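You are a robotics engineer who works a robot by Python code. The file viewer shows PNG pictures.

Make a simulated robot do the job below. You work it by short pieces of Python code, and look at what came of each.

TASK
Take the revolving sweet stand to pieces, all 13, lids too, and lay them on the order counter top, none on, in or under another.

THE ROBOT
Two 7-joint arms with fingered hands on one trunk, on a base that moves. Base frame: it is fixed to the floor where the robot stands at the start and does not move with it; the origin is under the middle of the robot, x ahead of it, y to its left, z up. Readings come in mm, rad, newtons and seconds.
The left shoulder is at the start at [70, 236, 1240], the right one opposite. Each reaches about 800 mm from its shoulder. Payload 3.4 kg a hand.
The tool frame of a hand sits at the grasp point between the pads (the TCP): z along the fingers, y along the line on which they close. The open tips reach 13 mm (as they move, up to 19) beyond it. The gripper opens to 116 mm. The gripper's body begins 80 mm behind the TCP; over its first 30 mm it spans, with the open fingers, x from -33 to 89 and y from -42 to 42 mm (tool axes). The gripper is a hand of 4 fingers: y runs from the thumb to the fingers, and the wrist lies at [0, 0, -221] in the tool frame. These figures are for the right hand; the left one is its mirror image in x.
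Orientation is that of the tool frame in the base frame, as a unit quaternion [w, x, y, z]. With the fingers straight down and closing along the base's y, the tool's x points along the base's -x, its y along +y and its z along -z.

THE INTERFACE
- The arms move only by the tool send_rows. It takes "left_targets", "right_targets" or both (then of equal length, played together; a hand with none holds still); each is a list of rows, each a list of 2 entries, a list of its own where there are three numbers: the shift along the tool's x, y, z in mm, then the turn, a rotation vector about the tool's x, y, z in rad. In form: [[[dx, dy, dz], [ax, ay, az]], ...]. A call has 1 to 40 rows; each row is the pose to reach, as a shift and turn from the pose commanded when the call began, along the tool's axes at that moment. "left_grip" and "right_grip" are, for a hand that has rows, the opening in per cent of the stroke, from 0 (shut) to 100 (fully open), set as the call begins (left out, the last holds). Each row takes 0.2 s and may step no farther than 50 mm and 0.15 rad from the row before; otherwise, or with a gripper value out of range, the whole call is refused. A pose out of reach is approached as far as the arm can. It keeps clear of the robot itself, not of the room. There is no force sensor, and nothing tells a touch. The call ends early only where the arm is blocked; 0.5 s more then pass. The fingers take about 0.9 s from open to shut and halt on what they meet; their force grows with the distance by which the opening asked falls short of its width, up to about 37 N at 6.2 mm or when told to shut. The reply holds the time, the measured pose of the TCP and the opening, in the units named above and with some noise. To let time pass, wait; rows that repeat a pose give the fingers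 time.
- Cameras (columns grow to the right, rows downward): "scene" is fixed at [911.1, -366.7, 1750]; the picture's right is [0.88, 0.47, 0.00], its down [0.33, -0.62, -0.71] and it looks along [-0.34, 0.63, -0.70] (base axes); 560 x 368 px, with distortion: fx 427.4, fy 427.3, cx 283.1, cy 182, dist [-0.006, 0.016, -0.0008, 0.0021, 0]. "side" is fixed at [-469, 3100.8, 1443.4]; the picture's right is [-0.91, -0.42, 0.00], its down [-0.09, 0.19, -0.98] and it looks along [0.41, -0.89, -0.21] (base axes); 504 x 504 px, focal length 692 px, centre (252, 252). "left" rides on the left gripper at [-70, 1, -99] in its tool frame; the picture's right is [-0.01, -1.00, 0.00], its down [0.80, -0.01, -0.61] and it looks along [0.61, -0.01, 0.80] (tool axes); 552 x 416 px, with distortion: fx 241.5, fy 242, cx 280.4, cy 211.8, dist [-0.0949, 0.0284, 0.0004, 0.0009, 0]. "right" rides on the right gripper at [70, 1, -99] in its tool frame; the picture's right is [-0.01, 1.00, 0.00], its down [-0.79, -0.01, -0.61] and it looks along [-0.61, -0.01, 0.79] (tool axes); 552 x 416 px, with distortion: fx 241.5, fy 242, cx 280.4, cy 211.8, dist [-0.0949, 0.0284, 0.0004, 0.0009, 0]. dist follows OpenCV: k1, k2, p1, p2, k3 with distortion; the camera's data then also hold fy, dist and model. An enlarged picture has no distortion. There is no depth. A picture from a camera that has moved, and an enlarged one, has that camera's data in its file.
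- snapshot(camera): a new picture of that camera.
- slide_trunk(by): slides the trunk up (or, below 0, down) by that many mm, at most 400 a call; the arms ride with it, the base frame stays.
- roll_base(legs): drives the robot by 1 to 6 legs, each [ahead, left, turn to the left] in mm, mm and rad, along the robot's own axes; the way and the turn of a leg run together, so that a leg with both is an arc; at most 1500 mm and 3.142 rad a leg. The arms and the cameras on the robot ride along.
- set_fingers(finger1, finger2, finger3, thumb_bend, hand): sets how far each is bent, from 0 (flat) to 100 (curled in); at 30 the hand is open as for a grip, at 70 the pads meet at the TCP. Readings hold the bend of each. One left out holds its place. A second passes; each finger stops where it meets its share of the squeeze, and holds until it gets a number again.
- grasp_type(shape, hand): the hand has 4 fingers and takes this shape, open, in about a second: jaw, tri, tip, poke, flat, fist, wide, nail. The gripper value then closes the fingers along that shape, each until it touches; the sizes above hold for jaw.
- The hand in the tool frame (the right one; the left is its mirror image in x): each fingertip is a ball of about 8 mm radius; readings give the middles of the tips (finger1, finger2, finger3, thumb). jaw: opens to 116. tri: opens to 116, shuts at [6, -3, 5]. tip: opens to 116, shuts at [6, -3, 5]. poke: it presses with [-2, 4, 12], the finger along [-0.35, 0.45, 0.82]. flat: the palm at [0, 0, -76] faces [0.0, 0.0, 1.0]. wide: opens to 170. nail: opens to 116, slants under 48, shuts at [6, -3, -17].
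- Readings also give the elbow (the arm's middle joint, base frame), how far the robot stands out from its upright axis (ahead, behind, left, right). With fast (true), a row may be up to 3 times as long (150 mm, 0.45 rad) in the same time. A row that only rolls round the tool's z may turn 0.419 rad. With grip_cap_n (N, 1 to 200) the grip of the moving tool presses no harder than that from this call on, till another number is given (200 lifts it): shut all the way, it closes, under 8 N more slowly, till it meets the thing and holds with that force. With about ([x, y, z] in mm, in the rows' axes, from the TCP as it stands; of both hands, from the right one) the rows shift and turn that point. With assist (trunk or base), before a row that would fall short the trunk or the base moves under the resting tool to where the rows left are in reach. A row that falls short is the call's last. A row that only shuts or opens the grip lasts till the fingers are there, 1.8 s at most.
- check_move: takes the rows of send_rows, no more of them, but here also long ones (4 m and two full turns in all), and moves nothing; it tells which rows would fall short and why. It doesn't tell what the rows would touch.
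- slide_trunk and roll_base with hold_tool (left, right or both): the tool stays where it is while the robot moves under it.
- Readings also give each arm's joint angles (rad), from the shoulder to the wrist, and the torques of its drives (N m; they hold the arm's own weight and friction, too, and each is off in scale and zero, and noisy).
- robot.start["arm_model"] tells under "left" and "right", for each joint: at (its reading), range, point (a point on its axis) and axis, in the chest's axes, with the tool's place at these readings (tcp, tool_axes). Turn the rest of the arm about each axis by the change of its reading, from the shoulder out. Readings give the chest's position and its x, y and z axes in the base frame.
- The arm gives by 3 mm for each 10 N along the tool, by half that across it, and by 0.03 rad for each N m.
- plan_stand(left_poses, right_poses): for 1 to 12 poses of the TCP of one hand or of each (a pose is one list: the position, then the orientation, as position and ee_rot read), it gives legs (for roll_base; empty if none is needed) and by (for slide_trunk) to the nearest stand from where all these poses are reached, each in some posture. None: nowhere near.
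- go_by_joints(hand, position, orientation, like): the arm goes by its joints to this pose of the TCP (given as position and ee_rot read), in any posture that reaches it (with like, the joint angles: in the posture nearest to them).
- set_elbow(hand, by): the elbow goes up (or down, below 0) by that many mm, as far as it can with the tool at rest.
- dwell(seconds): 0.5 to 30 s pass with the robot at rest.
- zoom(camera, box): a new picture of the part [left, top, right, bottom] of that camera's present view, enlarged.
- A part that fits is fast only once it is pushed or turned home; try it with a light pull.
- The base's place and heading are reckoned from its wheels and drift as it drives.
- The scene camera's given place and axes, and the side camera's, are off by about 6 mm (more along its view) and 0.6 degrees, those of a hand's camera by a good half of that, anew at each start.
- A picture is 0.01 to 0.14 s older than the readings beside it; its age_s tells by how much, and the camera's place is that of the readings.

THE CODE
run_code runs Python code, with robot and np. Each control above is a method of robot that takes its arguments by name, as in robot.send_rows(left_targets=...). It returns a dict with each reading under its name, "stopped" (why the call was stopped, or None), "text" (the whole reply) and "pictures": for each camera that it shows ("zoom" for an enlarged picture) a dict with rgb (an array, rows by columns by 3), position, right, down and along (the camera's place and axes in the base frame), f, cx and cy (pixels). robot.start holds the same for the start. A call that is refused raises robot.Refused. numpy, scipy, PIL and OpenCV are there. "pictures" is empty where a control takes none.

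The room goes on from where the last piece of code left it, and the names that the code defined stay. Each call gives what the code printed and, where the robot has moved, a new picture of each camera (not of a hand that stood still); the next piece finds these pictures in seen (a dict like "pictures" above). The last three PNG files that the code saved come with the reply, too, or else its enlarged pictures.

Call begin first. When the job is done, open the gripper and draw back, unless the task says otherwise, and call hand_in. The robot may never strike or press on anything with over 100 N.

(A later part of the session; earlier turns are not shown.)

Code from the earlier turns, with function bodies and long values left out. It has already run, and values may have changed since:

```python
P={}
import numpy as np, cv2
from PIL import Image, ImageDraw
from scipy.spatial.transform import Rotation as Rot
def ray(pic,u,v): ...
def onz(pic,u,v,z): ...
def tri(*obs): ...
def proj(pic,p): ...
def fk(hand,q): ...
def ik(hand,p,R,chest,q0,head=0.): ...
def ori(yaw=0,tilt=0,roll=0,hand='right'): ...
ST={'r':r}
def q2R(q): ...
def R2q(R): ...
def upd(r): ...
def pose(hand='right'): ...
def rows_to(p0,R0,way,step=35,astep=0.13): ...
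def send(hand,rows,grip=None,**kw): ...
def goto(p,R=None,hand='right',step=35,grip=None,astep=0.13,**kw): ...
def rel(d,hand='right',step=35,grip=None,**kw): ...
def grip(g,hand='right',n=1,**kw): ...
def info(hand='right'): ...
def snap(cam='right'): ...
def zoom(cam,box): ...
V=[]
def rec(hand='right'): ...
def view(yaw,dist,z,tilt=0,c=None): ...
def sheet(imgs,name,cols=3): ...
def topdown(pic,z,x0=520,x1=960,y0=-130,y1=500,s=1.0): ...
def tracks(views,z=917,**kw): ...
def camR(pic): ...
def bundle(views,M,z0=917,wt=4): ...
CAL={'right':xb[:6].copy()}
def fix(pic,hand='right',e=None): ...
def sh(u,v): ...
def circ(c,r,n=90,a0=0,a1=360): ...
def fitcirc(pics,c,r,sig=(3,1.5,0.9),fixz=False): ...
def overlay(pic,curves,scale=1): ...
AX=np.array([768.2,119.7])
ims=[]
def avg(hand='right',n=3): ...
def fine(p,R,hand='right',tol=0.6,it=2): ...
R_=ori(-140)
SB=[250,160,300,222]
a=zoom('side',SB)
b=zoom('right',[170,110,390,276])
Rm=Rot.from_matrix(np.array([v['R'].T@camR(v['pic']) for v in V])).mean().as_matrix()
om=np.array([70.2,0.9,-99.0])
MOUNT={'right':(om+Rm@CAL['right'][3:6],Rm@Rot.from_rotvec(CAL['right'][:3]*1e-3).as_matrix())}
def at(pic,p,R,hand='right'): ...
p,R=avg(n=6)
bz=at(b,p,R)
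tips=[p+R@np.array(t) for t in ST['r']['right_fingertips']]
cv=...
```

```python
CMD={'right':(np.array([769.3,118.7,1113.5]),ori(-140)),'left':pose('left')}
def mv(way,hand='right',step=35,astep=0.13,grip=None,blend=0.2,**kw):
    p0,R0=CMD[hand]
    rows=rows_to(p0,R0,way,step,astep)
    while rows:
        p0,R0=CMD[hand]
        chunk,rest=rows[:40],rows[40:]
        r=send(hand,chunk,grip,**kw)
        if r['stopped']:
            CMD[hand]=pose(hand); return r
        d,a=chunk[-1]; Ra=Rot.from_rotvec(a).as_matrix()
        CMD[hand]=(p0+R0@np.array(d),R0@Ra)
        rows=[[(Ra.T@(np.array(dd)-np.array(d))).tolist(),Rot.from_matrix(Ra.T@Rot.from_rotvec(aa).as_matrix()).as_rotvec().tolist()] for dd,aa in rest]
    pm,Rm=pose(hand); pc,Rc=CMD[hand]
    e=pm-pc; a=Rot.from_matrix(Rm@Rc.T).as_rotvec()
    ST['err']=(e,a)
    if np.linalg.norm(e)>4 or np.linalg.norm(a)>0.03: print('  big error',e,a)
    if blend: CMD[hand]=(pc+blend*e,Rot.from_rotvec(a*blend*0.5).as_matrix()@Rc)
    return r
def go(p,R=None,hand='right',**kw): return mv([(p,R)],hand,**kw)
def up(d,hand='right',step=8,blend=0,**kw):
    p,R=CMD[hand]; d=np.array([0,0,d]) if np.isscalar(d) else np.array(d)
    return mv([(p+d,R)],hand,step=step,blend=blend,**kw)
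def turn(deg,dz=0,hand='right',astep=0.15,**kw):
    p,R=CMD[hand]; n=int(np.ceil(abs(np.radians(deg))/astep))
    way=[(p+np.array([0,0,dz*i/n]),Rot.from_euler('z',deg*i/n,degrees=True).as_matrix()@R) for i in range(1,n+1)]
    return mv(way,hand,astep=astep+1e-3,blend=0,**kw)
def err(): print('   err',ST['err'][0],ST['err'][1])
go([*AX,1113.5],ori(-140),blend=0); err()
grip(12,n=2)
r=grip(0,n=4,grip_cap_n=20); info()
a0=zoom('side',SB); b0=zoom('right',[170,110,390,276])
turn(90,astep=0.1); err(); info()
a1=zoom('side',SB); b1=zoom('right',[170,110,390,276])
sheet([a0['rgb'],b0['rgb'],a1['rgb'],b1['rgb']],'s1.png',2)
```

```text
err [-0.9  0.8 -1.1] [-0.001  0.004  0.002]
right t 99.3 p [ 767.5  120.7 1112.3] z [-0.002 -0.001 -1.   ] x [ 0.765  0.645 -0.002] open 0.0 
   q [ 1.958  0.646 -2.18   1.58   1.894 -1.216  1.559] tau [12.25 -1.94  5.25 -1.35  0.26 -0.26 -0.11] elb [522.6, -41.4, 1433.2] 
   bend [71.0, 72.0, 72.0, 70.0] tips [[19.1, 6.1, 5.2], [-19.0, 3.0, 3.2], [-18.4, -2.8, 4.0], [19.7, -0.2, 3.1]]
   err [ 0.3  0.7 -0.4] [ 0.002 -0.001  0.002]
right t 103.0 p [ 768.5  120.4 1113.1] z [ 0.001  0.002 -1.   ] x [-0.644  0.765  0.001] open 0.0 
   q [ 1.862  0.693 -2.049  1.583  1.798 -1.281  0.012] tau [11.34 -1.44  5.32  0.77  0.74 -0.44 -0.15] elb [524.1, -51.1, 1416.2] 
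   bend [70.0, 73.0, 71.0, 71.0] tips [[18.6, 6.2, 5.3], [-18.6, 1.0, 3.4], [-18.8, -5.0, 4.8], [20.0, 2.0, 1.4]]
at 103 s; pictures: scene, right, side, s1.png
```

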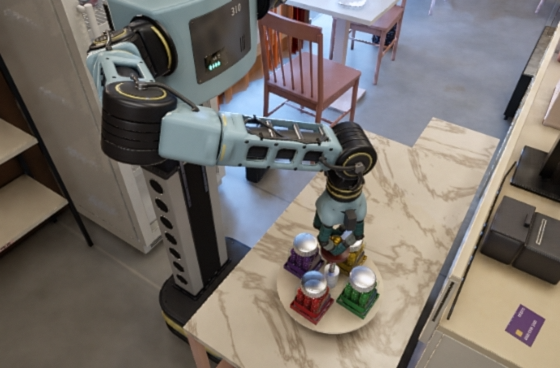

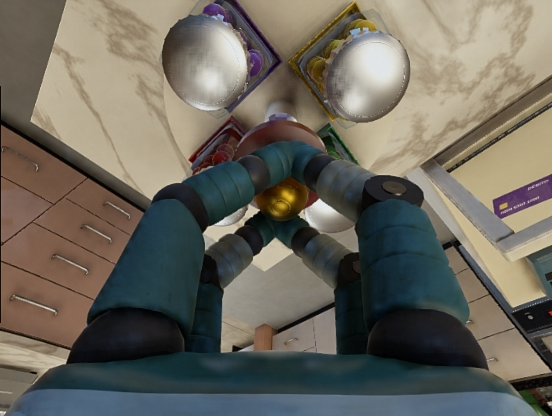

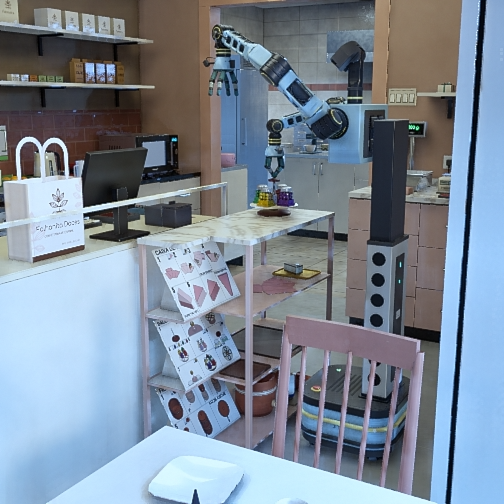

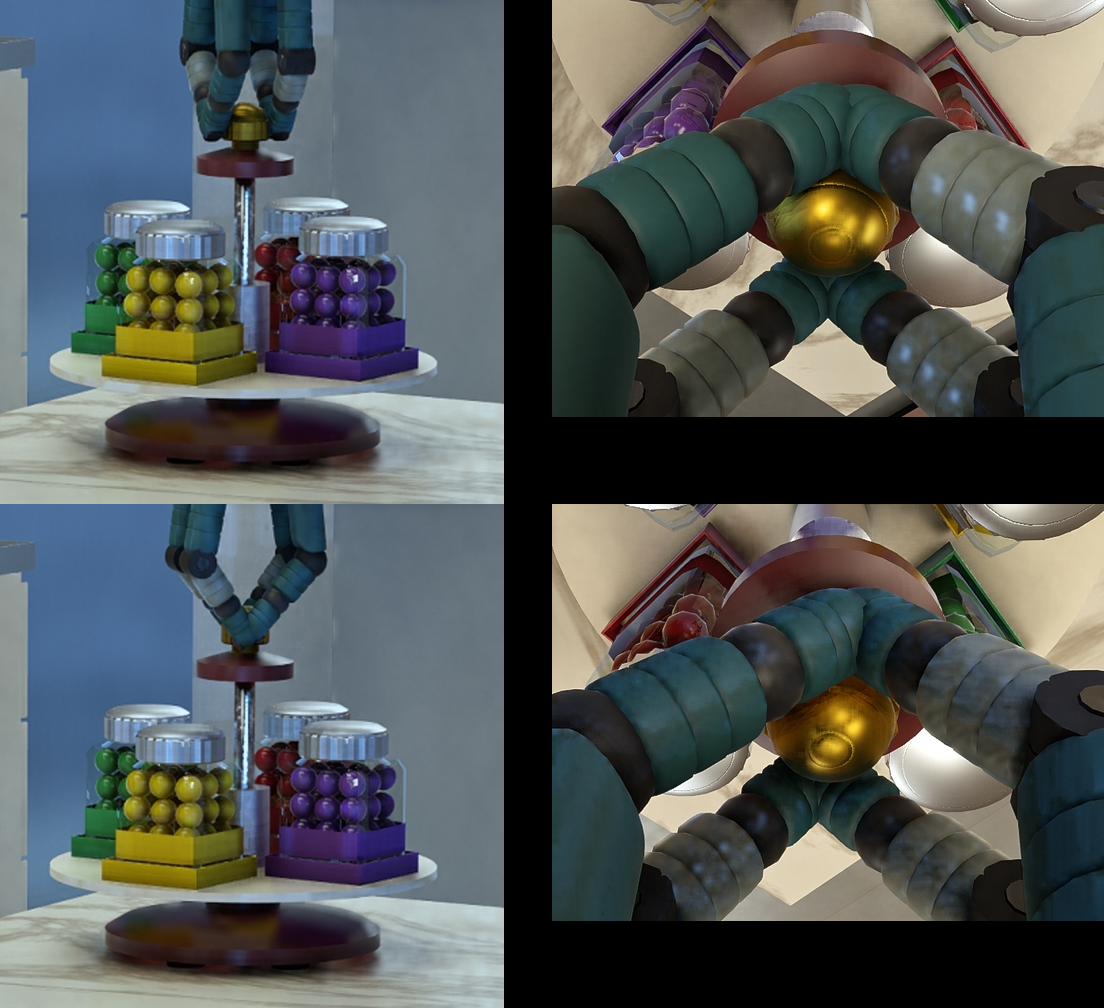

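```python
SK=[263,166,287,196]
a0=zoom('side',SK)
up(5,step=1.5); err(); info()
a1=zoom('side',SK); b1=zoom('right',[170,110,390,276]); a2=zoom('side',SB)
sheet([a0['rgb'],a1['rgb'],a2['rgb'],b1['rgb']],'s1.png',2)
```

```text
big error [ 0.  -0.3 -6.1] [0.002 0.004 0.004]
   err [ 0.  -0.3 -6.1] [0.002 0.004 0.004]
right t 104.0 p [ 768.2  119.4 1112.4] z [-0.004  0.002 -1.   ] x [-0.645  0.764  0.004] open 0.0 
   q [ 1.864  0.696 -2.046  1.587  1.801 -1.288  0.01 ] tau [15.3  -1.24  7.5  -0.07  0.64 -0.63 -0.12] elb [524.4, -50.4, 1414.4] 
   bend [70.0, 73.0, 71.0, 71.0] tips [[18.6, 6.2, 5.3], [-18.6, 1.0, 3.4], [-18.8, -5.0, 4.8], [20.0, 2.0, 1.4]]
at 104 s; pictures: scene, side, s1.png
```

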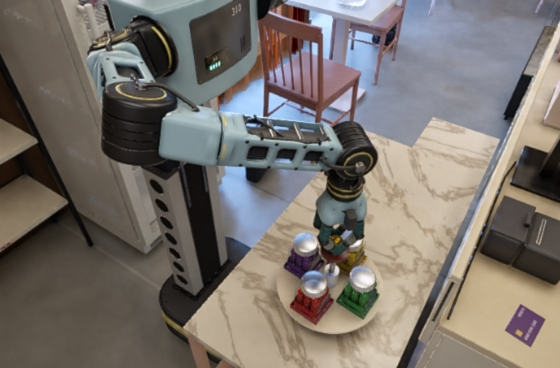

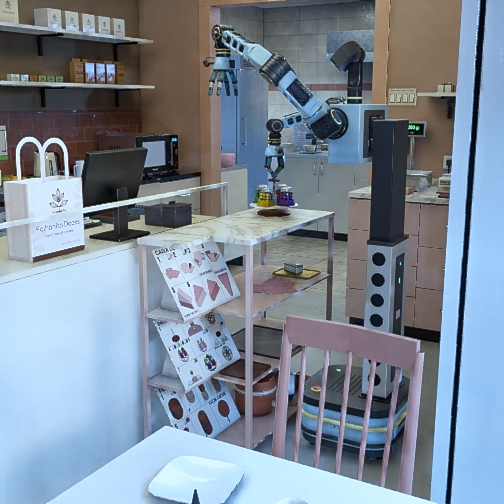

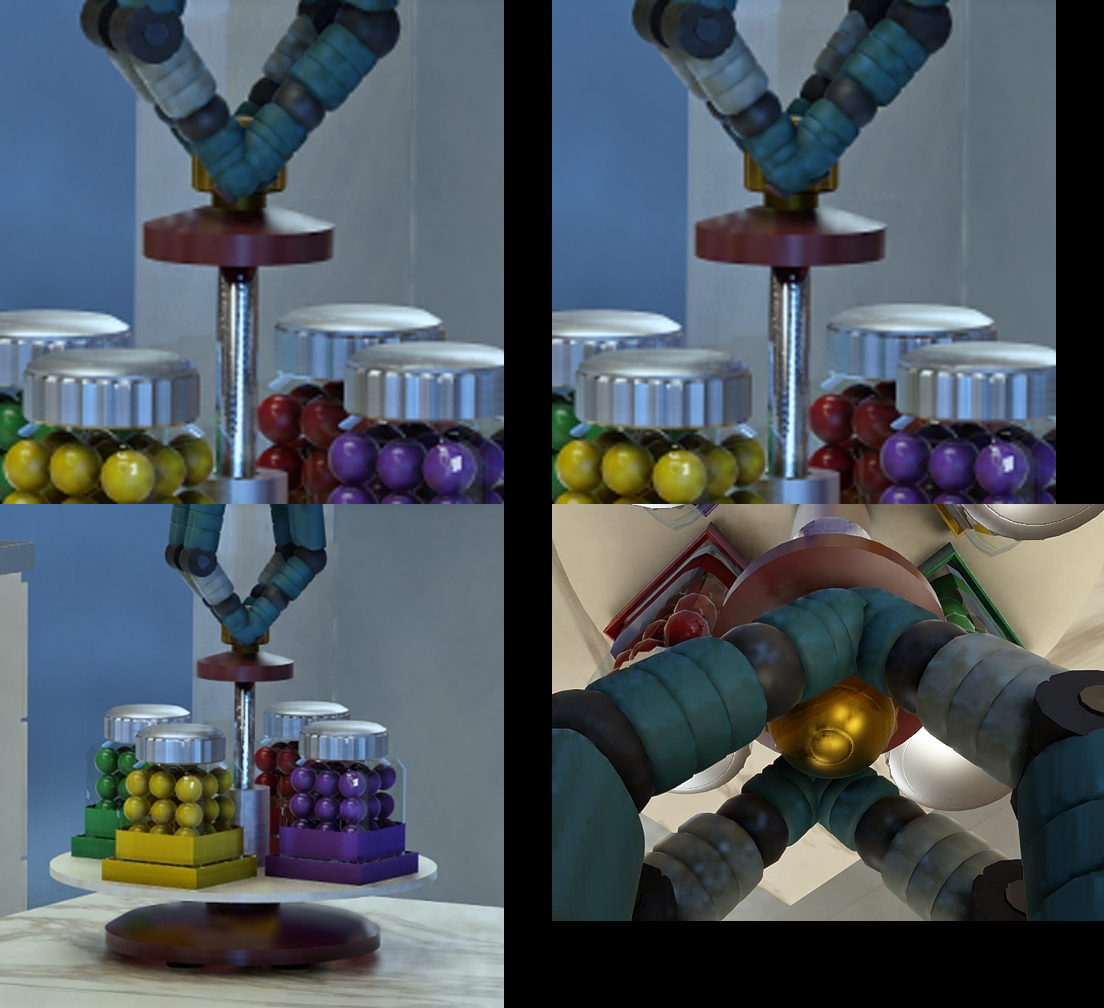

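```python
up(-4,step=2); err()
ims=[]
for k in range(2):
    turn(80,dz=0.5,astep=0.1); err(); info()
    ims.append(zoom('side',SK)['rgb'])
b1=zoom('right',[170,110,390,276]); a2=zoom('side',SB)
sheet(ims+[a2['rgb'],b1['rgb']],'s1.png',2)
```

```text
err [-0.1 -0.2 -2.6] [0.003 0.001 0.004]
   err [ 0.8  1.8 -1.5] [-0.001  0.002  0.   ]
right t 107.9 p [ 769.   121.5 1113.5] z [-0.002 -0.001 -1.   ] x [-0.866 -0.5    0.002] open 0.0 
   q [ 1.817  0.71  -1.981  1.581  1.758 -1.323 -1.375] tau [11.91 -1.54  4.23  0.69  0.68 -0.97 -0.15] elb [521.8, -54.6, 1408.3] 
   bend [70.0, 73.0, 71.0, 72.0] tips [[18.6, 6.2, 5.3], [-18.6, 1.0, 3.4], [-18.8, -5.0, 4.8], [20.0, 2.0, 1.4]]
   err [-0.9  0.3 -1.8] [ 0.007 -0.     0.001]
right t 111.1 p [ 767.3  120.  1113.7] z [ 0.     0.007 -1.   ] x [ 0.343 -0.939 -0.007] open 0.0 
   q [ 1.772  0.73  -1.908  1.587  1.723 -1.361 -2.766] tau [11.88 -0.92  5.85  0.5   0.25 -0.26 -0.16] elb [519.6, -54.7, 1393.2] 
   bend [70.0, 74.0, 71.0, 72.0] tips [[18.6, 6.2, 5.3], [-18.7, 0.2, 2.6], [-18.3, -5.7, 6.6], [20.0, 2.0, 1.4]]
at 111 s; pictures: scene, right, side, s1.png
```

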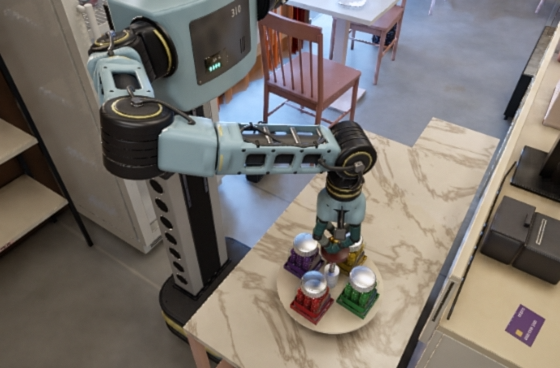

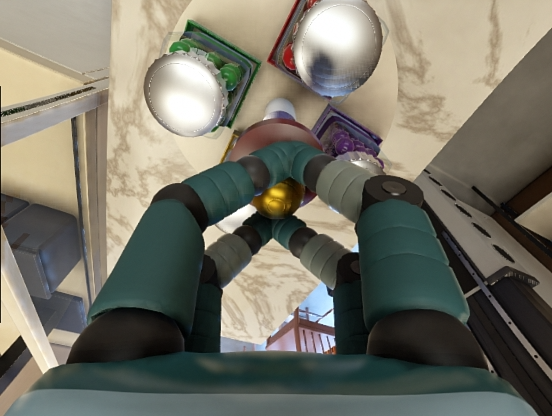

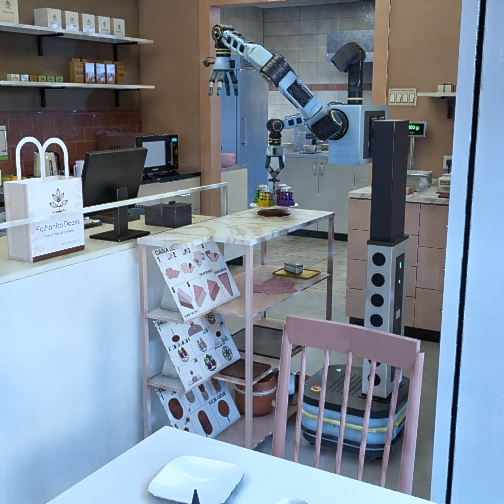

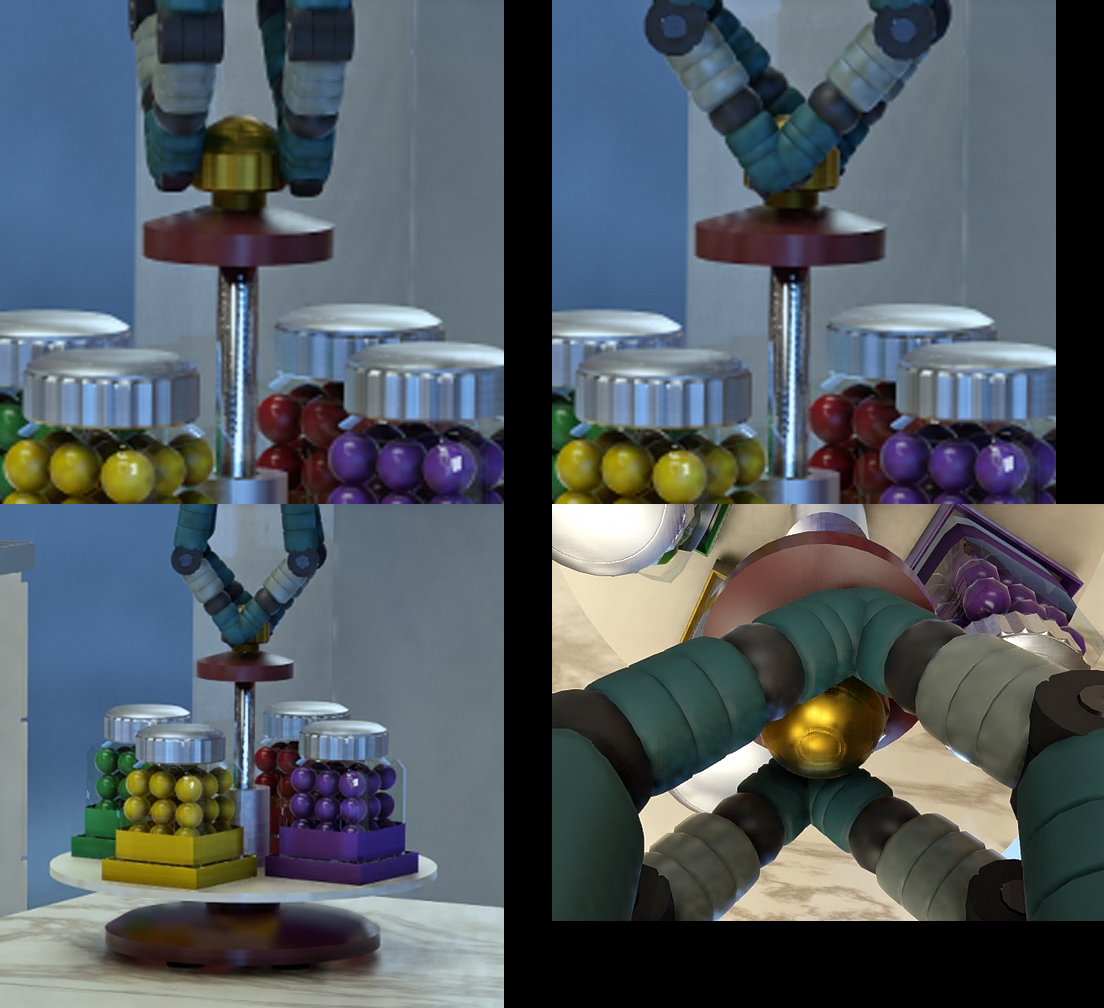

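```python
up(4,step=1.5); err(); info()
a1=zoom('side',SK)
b1=zoom('right',[170,110,390,276])
sheet([a1['rgb'],b1['rgb']],'s1.png',2)
```

```text
err [-1.6 -1.  -2.2] [ 0.009 -0.001  0.001]
right t 112.2 p [ 766.6  118.7 1117.3] z [ 0.001  0.009 -1.   ] x [ 0.343 -0.939 -0.008] open 0.0 
   q [ 1.775  0.733 -1.902  1.59   1.724 -1.368 -2.766] tau [13.6  -1.55  6.19 -0.7  -0.01  0.   -0.13] elb [520.6, -56.5, 1395.6] 
   bend [70.0, 74.0, 71.0, 72.0] tips [[18.6, 6.2, 5.3], [-18.7, 0.2, 2.6], [-18.3, -5.7, 6.6], [20.0, 2.0, 1.4]]
at 112 s; pictures: scene, right, side, s1.png
```

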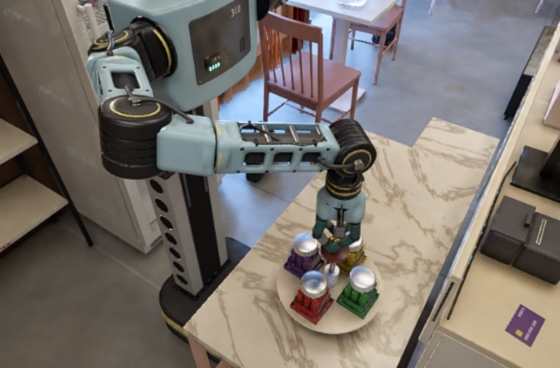

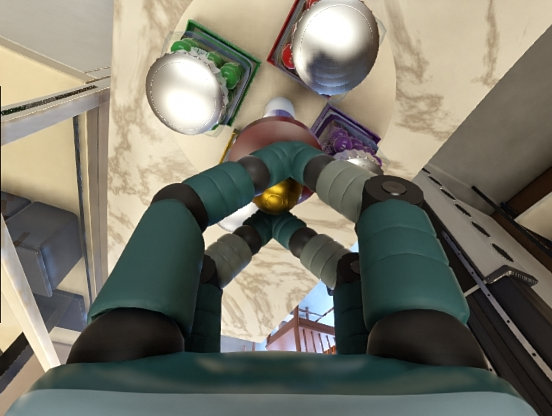

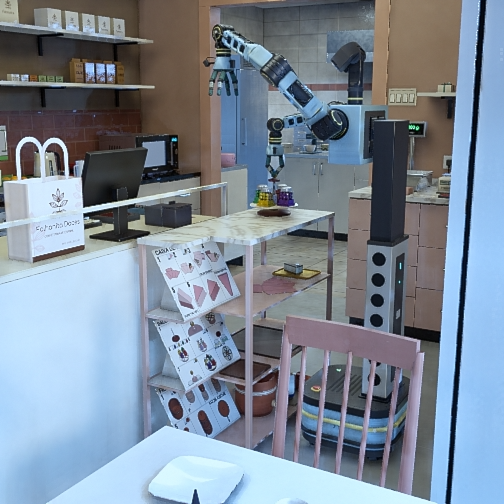

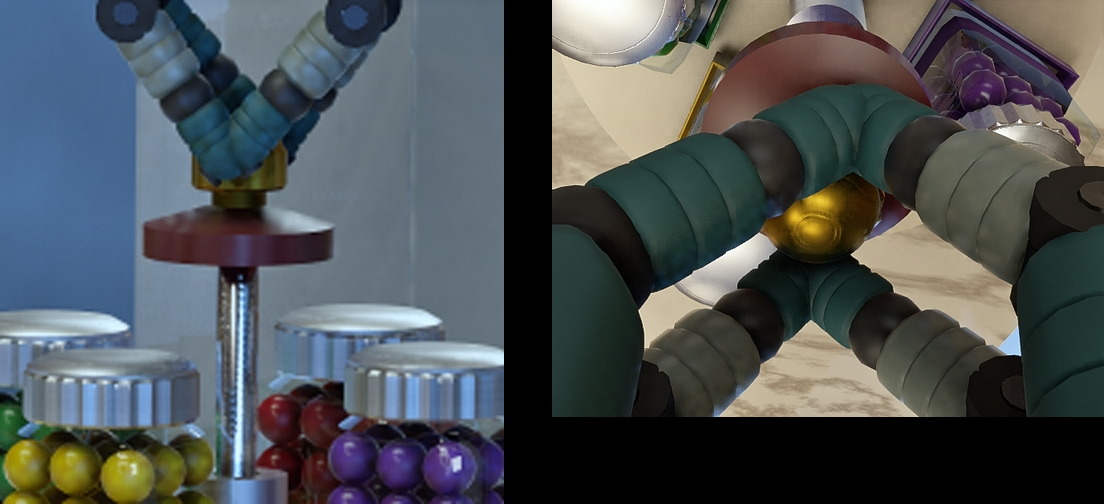

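```python
grip(45,n=3)
p,R=CMD['right']
turn(-250,astep=0.4)
go([*AX,1113.5],ori(-140)); err()
a1=zoom('side',[255,172,295,212]); b1=zoom('right',[170,110,390,276])
def crop(im,box,s): return np.array(Image.fromarray(im).crop(box).resize(((box[2]-box[0])*s,(box[3]-box[1])*s),Image.BICUBIC))
up(40,step=20)
a1=zoom('side',[255,172,295,212])
sheet([crop(P['sd1']['rgb'],(160,0,325,130),4),crop(a1['rgb'],(160,0,325,130),4),crop(b['rgb'],(190,110,360,290),3),crop(b1['rgb'],(190,110,360,290),3)],'s1.png',2)
for im in (P['sd1']['rgb'],a1['rgb']): print(im[0:16,238:246,2].mean(1).round(), im[60:74,208:216,2].mean(1).round())
```

```text
err [-1.5  0.7 -0.5] [0.003 0.003 0.006]
[131. 131. 132. 133. 129. 129. 131. 132. 127. 114.  84.  64.  79. 108. 135. 143.] [ 26.  27.  26.  27.  32.  40.  78. 132. 171. 172. 164. 164. 163. 163.]
[131. 131. 130. 130. 128. 123. 114.  97.  67.  49.  53.  67.  79.  81.  72.  57.] [ 22.  22.  32.  49.  91. 140. 171. 170. 164. 163. 163. 163. 163. 165.]
at 118 s; pictures: scene, right, side, s1.png
```

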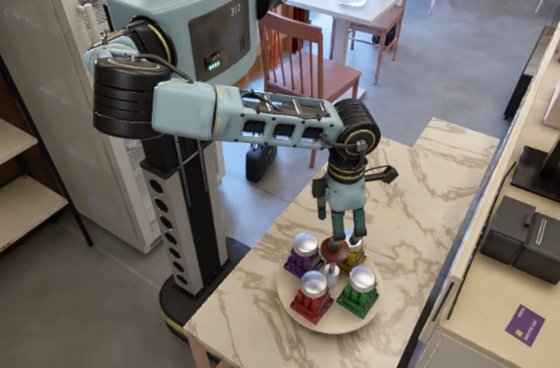

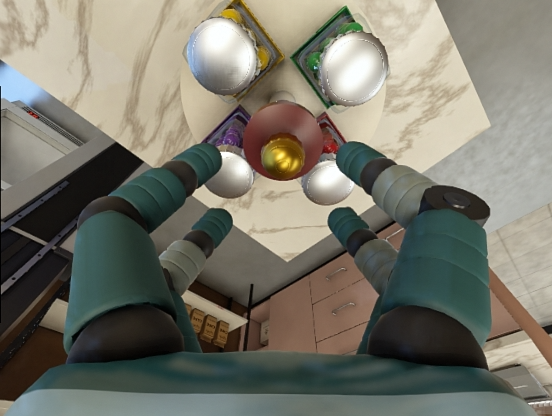

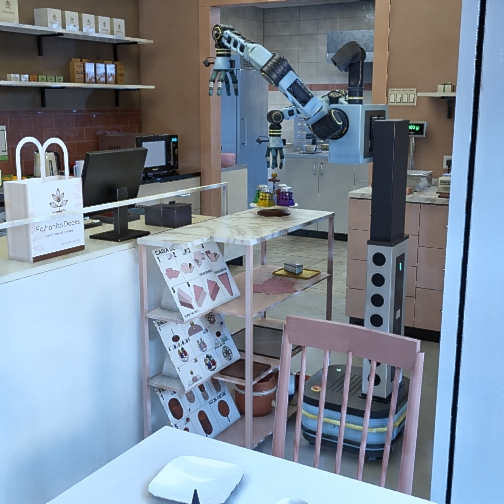

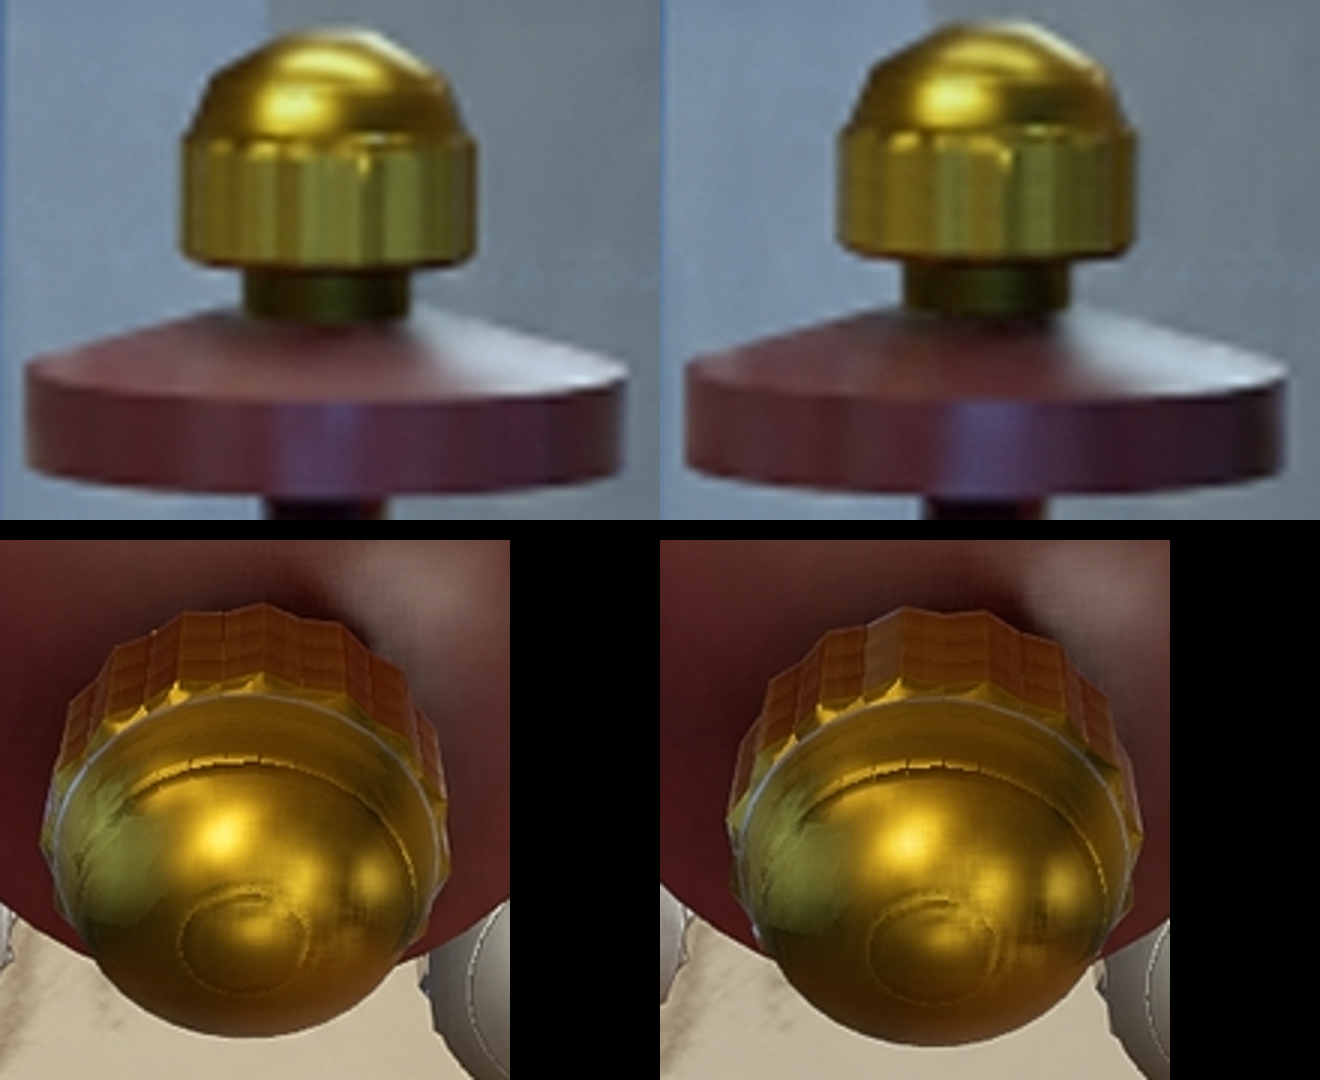

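```python
def knob_stroke(z):
    go([*AX,z+15],ori(-170),astep=0.14); 
    go([*AX,z],ori(-170),step=8); err()
    grip(12,n=1); grip(0,n=3,grip_cap_n=25)
    turn(280,dz=1.5,astep=0.15); err(); info()
    a=zoom('side',SK); b=zoom('right',[170,110,390,276])
    up(4,step=1.5); err(); info()
    a1=zoom('side',SK); b1=zoom('right',[170,110,390,276])
    sheet([a['rgb'],b['rgb'],a1['rgb'],b1['rgb']],'s1.png',2)
knob_stroke(1113.5)
```

```text
err [-0.7  0.5 -1.6] [ 0.006  0.001 -0.002]
   err [0.44 1.3  0.22] [-0.001  0.003 -0.001]
right t 130.2 p [ 768.5  121.1 1114.9] z [-0.003 -0.    -1.   ] x [ 0.341 -0.94  -0.   ] open 0.1 
   q [ 1.738  0.726 -1.878  1.573  1.698 -1.375 -2.768] tau [10.32 -0.16  3.87  0.01 -0.11 -0.25 -0.17] elb [523.4, -57.2, 1394.9] 
   bend [71.0, 73.0, 72.0, 74.0] tips [[19.1, 4.8, 4.0], [-19.0, 1.8, 2.2], [-19.3, -3.4, 4.3], [19.9, -0.7, 2.2]]
   err [ 0.14  0.6  -1.98] [-0.001  0.003 -0.001]
right t 131.0 p [ 768.2  120.4 1116.7] z [-0.003 -0.    -1.   ] x [ 0.341 -0.94  -0.   ] open 0.1 
   q [ 1.74   0.728 -1.874  1.576  1.698 -1.381 -2.765] tau [14.57  0.28  6.1  -0.74 -0.31 -0.53 -0.12] elb [518.9, -57.4, 1394.0] 
   bend [71.0, 73.0, 72.0, 74.0] tips [[19.1, 4.8, 4.0], [-19.0, 1.8, 2.2], [-19.3, -3.4, 4.3], [19.9, -0.7, 2.2]]
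at 131 s; pictures: scene, right, side, s1.png
```

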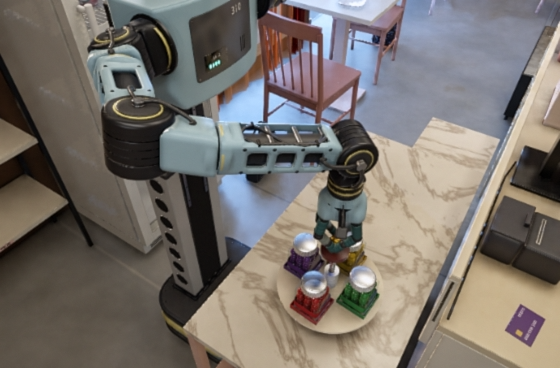

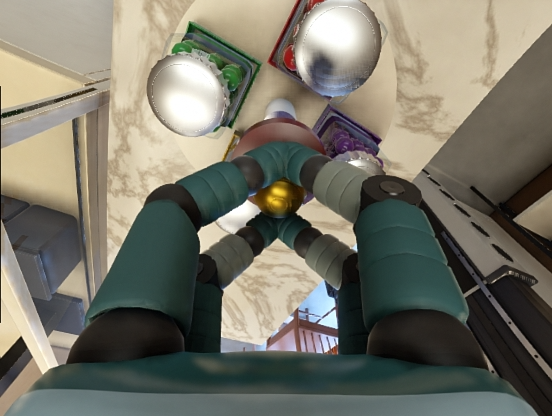

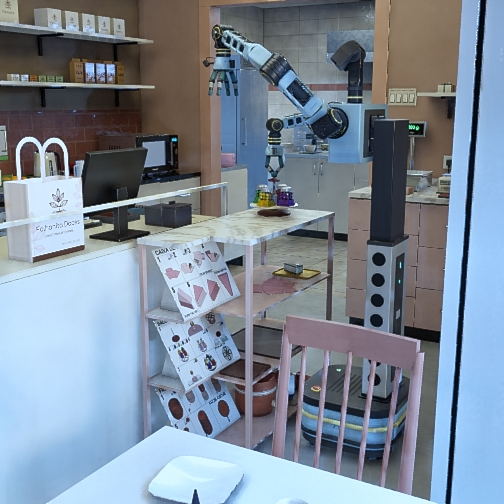

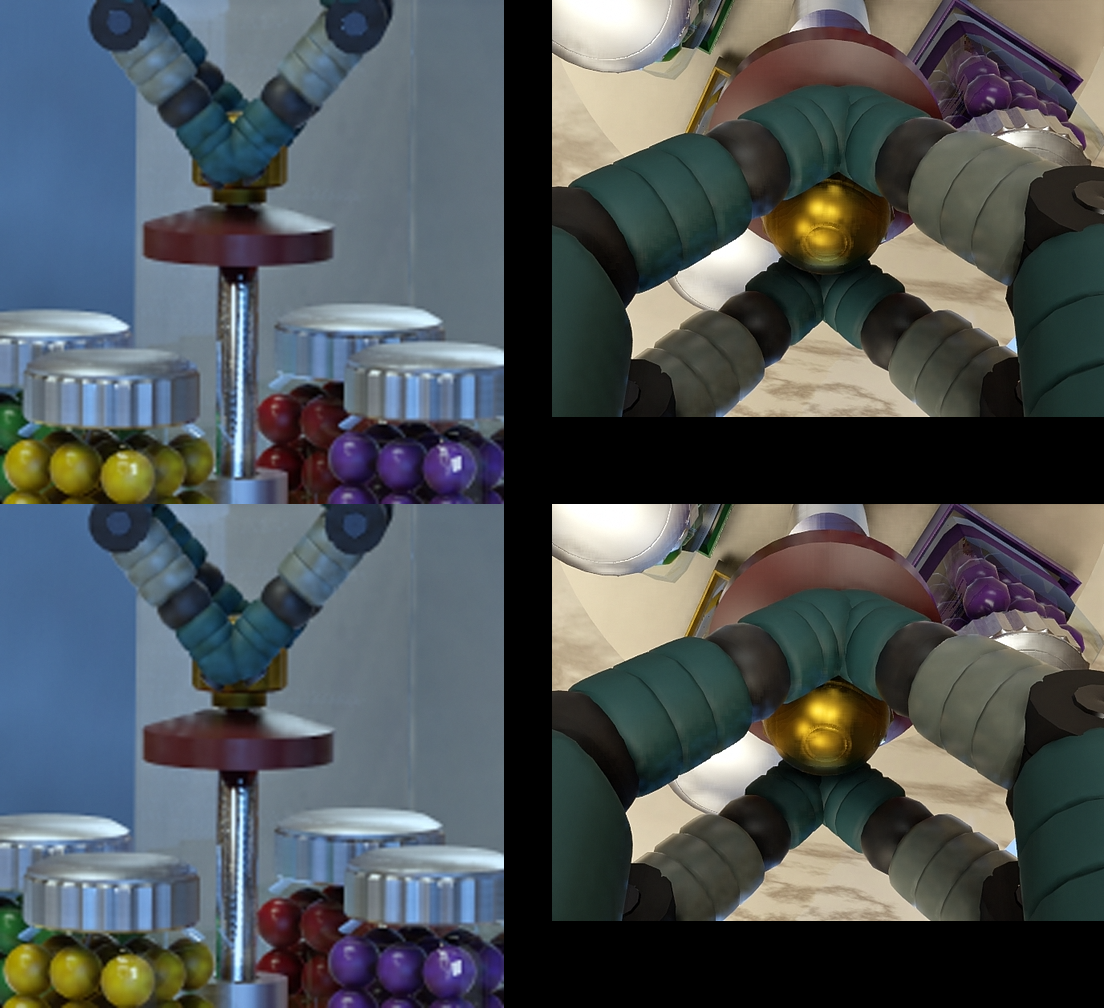

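```python
def unwind(deg=-280):
    grip(40,n=3); turn(deg,astep=0.4)
up(-3,step=3); unwind()
knob_stroke(1114.5)
```

```text
err [ 0.8  0.3 -2. ] [0.004 0.002 0.008]
   err [-0.56  0.34  0.3 ] [0.001 0.002 0.003]
right t 147.7 p [ 767.8  120.1 1115.9] z [-0.002  0.001 -1.   ] x [ 0.345 -0.938 -0.002] open 0.0 
   q [ 1.728  0.731 -1.861  1.578  1.686 -1.388 -2.768] tau [13.19 -0.45  5.71 -0.73 -0.32 -0.3  -0.11] elb [522.7, -54.1, 1390.2] 
   bend [71.0, 74.0, 71.0, 75.0] tips [[18.8, 6.0, 5.5], [-19.0, -0.4, 2.3], [-18.8, -4.9, 4.7], [20.5, 1.3, 0.8]]
   err [ 0.14  1.34 -3.7 ] [-0.001  0.003  0.003]
right t 148.8 p [ 768.5  121.1 1115.9] z [-0.003 -0.    -1.   ] x [ 0.345 -0.938 -0.   ] open 0.0 
   q [ 1.749  0.728 -1.874  1.58   1.703 -1.388 -2.766] tau [15.99 -0.48  7.39 -1.81 -0.7  -0.15 -0.11] elb [522.2, -57.6, 1391.0] 
   bend [71.0, 74.0, 71.0, 76.0] tips [[18.8, 6.0, 5.5], [-18.9, -0.8, 1.8], [-18.8, -4.9, 4.7], [20.5, 1.3, 0.8]]
at 149 s; pictures: scene, side, s1.png
```

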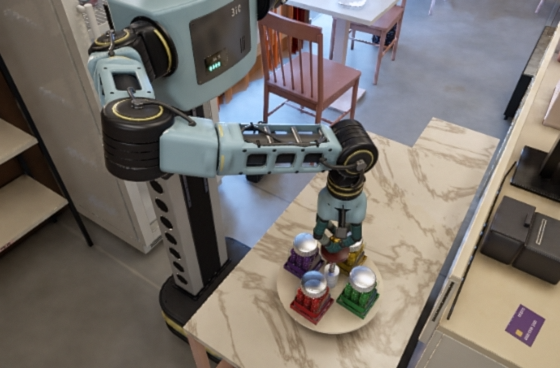

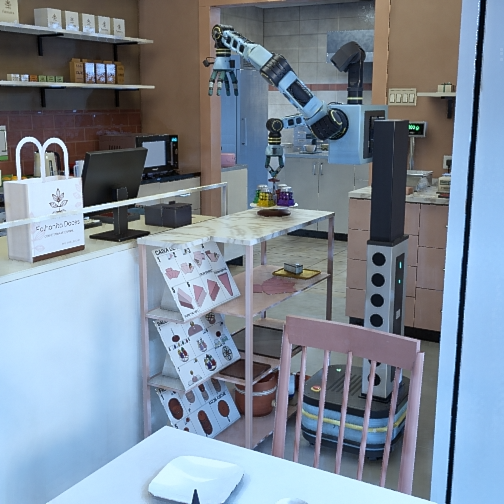

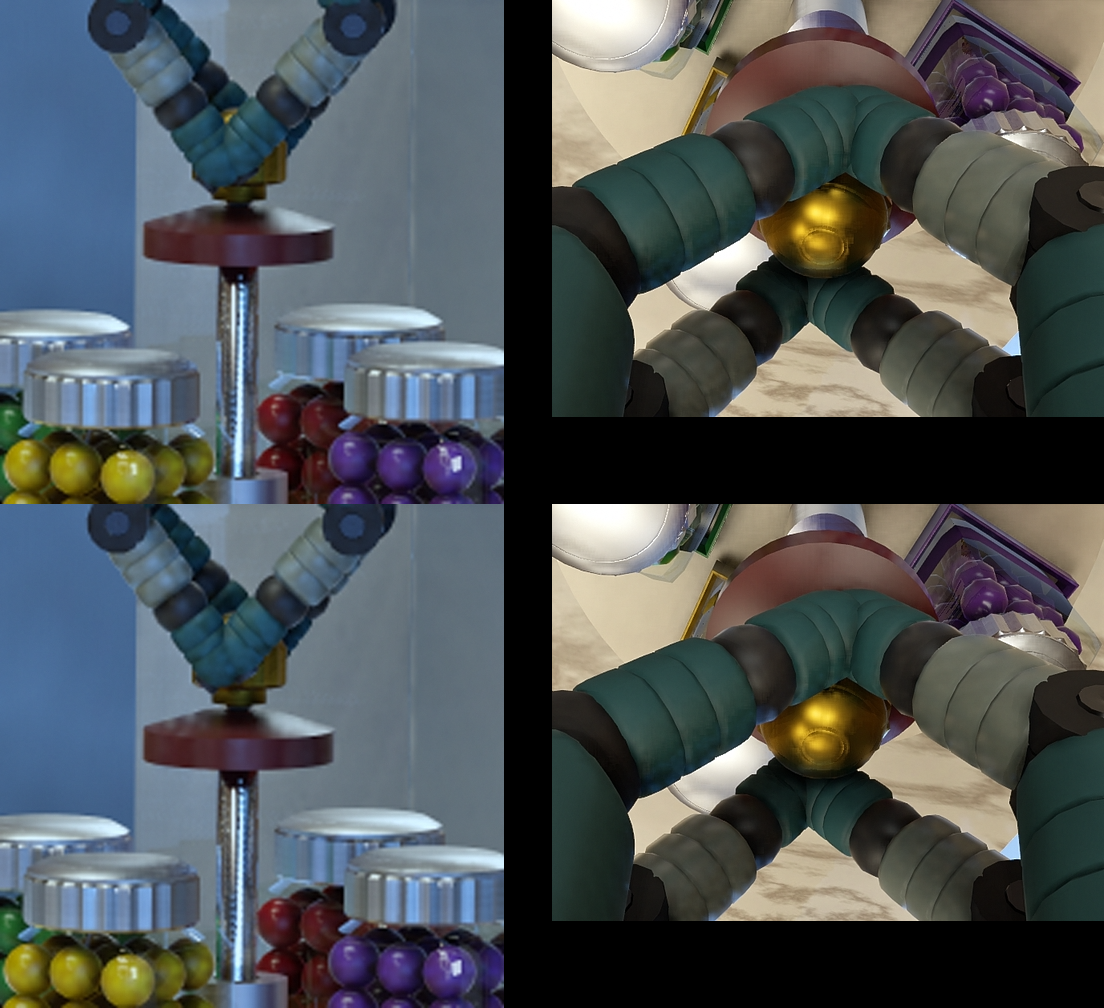

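```python
up(-3,step=3); unwind()
knob_stroke(1116)
```

```text
err [0.8 0.5 0.6] [ 0.004 -0.004  0.004]
   err [ 1.84  1.4  -0.52] [-0.003  0.003  0.   ]
right t 165.4 p [ 770.2  121.2 1117.1] z [-0.002 -0.003 -1.   ] x [ 0.343 -0.939  0.002] open 0.0 
   q [ 1.756  0.726 -1.885  1.581  1.705 -1.381 -2.765] tau [11.65 -0.48  4.77  0.6   0.35 -0.9  -0.16] elb [520.3, -58.6, 1392.6] 
   bend [71.0, 72.0, 73.0, 73.0] tips [[19.4, 4.8, 5.7], [-19.0, 4.1, 5.6], [-18.8, -2.5, 3.3], [20.4, 0.7, 1.7]]
  big error [ 0.54  1.6  -5.02] [-0.003  0.006  0.006]
   err [ 0.54  1.6  -5.02] [-0.003  0.006  0.006]
right t 166.1 p [ 768.9  121.4 1116.6] z [-0.005 -0.004 -1.   ] x [ 0.348 -0.938  0.002] open 0.0 
   q [ 1.758  0.728 -1.883  1.583  1.707 -1.386 -2.766] tau [15.44  0.28  7.39 -0.06  0.15 -1.09 -0.12] elb [519.5, -57.0, 1393.7] 
   bend [71.0, 72.0, 73.0, 73.0] tips [[19.4, 4.8, 5.7], [-19.0, 4.1, 5.6], [-18.8, -2.5, 3.3], [20.4, 0.7, 1.7]]
at 166 s; pictures: scene, side, s1.png
```

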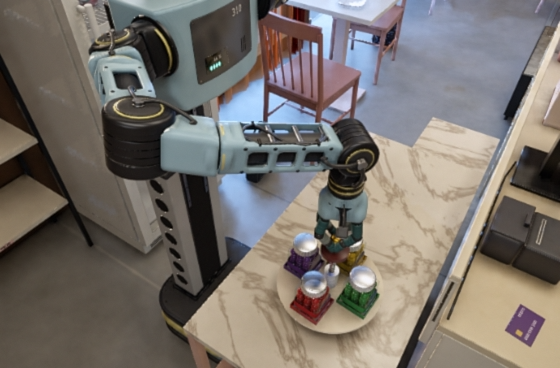

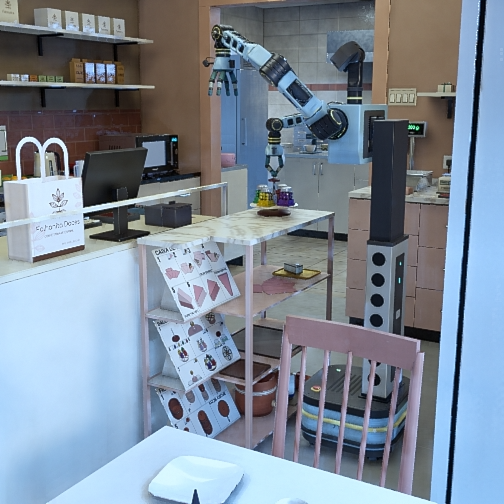

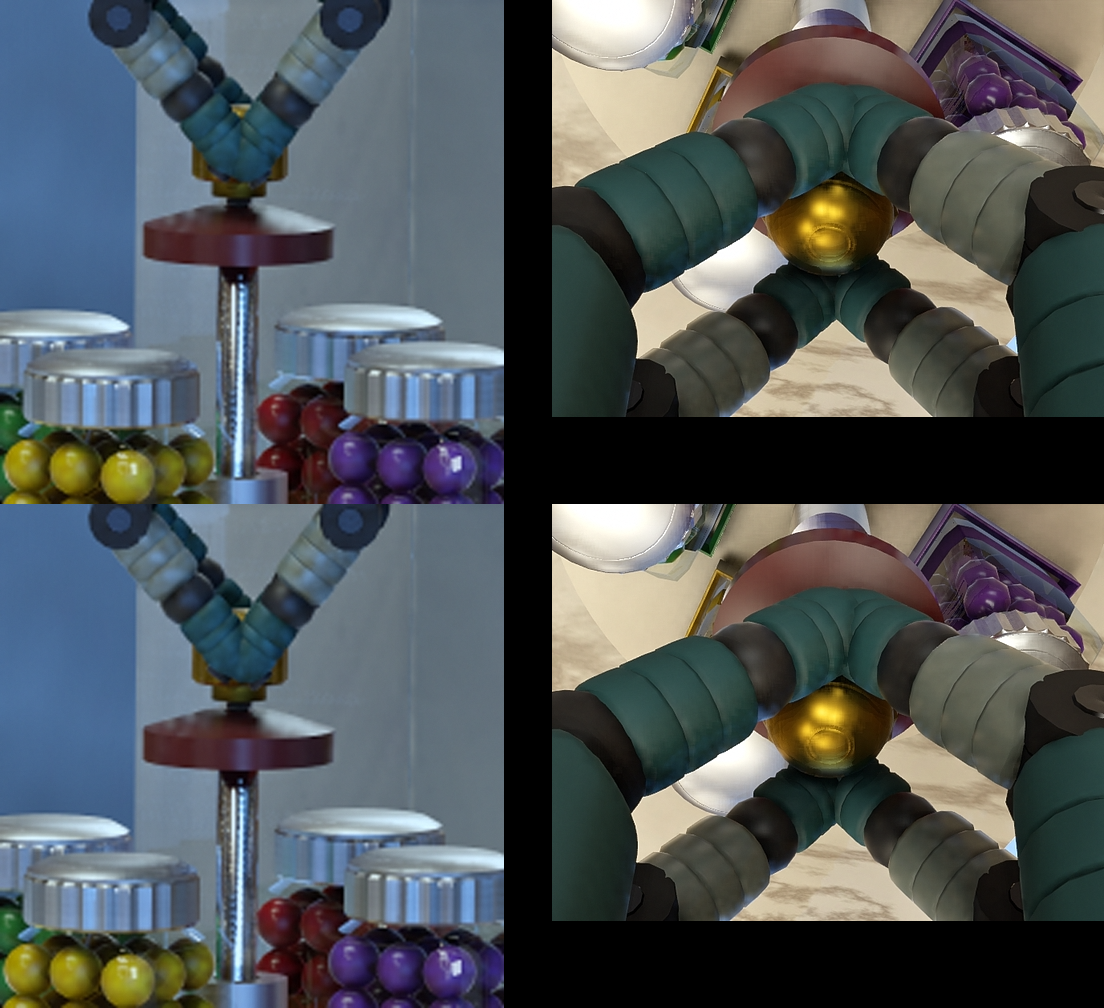

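```python
up(-3,step=3); unwind()
knob_stroke(1117)
```

```text
err [-0.3 -0.2 -0.1] [0.002 0.004 0.004]
   err [ 2.56  1.34 -0.58] [ 0.002 -0.004  0.   ]
right t 182.7 p [ 770.7  121.  1117.9] z [ 0.004  0.002 -1.   ] x [ 0.343 -0.939 -0.001] open 0.0 
   q [ 1.777  0.728 -1.899  1.587  1.719 -1.374 -2.763] tau [10.62 -0.42  3.77  1.44  0.72 -1.16 -0.16] elb [521.4, -57.3, 1393.6] 
   bend [71.0, 71.0, 74.0, 77.0] tips [[19.1, 5.5, 2.6], [-19.1, 6.2, 4.5], [-19.0, -0.3, 2.4], [20.0, 0.2, 0.5]]
   err [-2.54 -0.66  0.52] [ 0.002 -0.004  0.   ]
right t 183.8 p [ 765.6  119.  1123. ] z [ 0.004  0.002 -1.   ] x [ 0.343 -0.939 -0.001] open 0.0 
   q [ 1.782  0.733 -1.895  1.588  1.724 -1.384 -2.766] tau [11.87 -1.16  5.06 -0.94 -0.27 -0.1  -0.18] elb [520.0, -58.9, 1395.9] 
   bend [71.0, 71.0, 75.0, 78.0] tips [[18.5, 5.7, 3.9], [-19.1, 6.2, 4.5], [-18.4, 1.5, 0.8], [19.4, 1.0, -0.2]]
at 184 s; pictures: scene, right, left, side, s1.png
```

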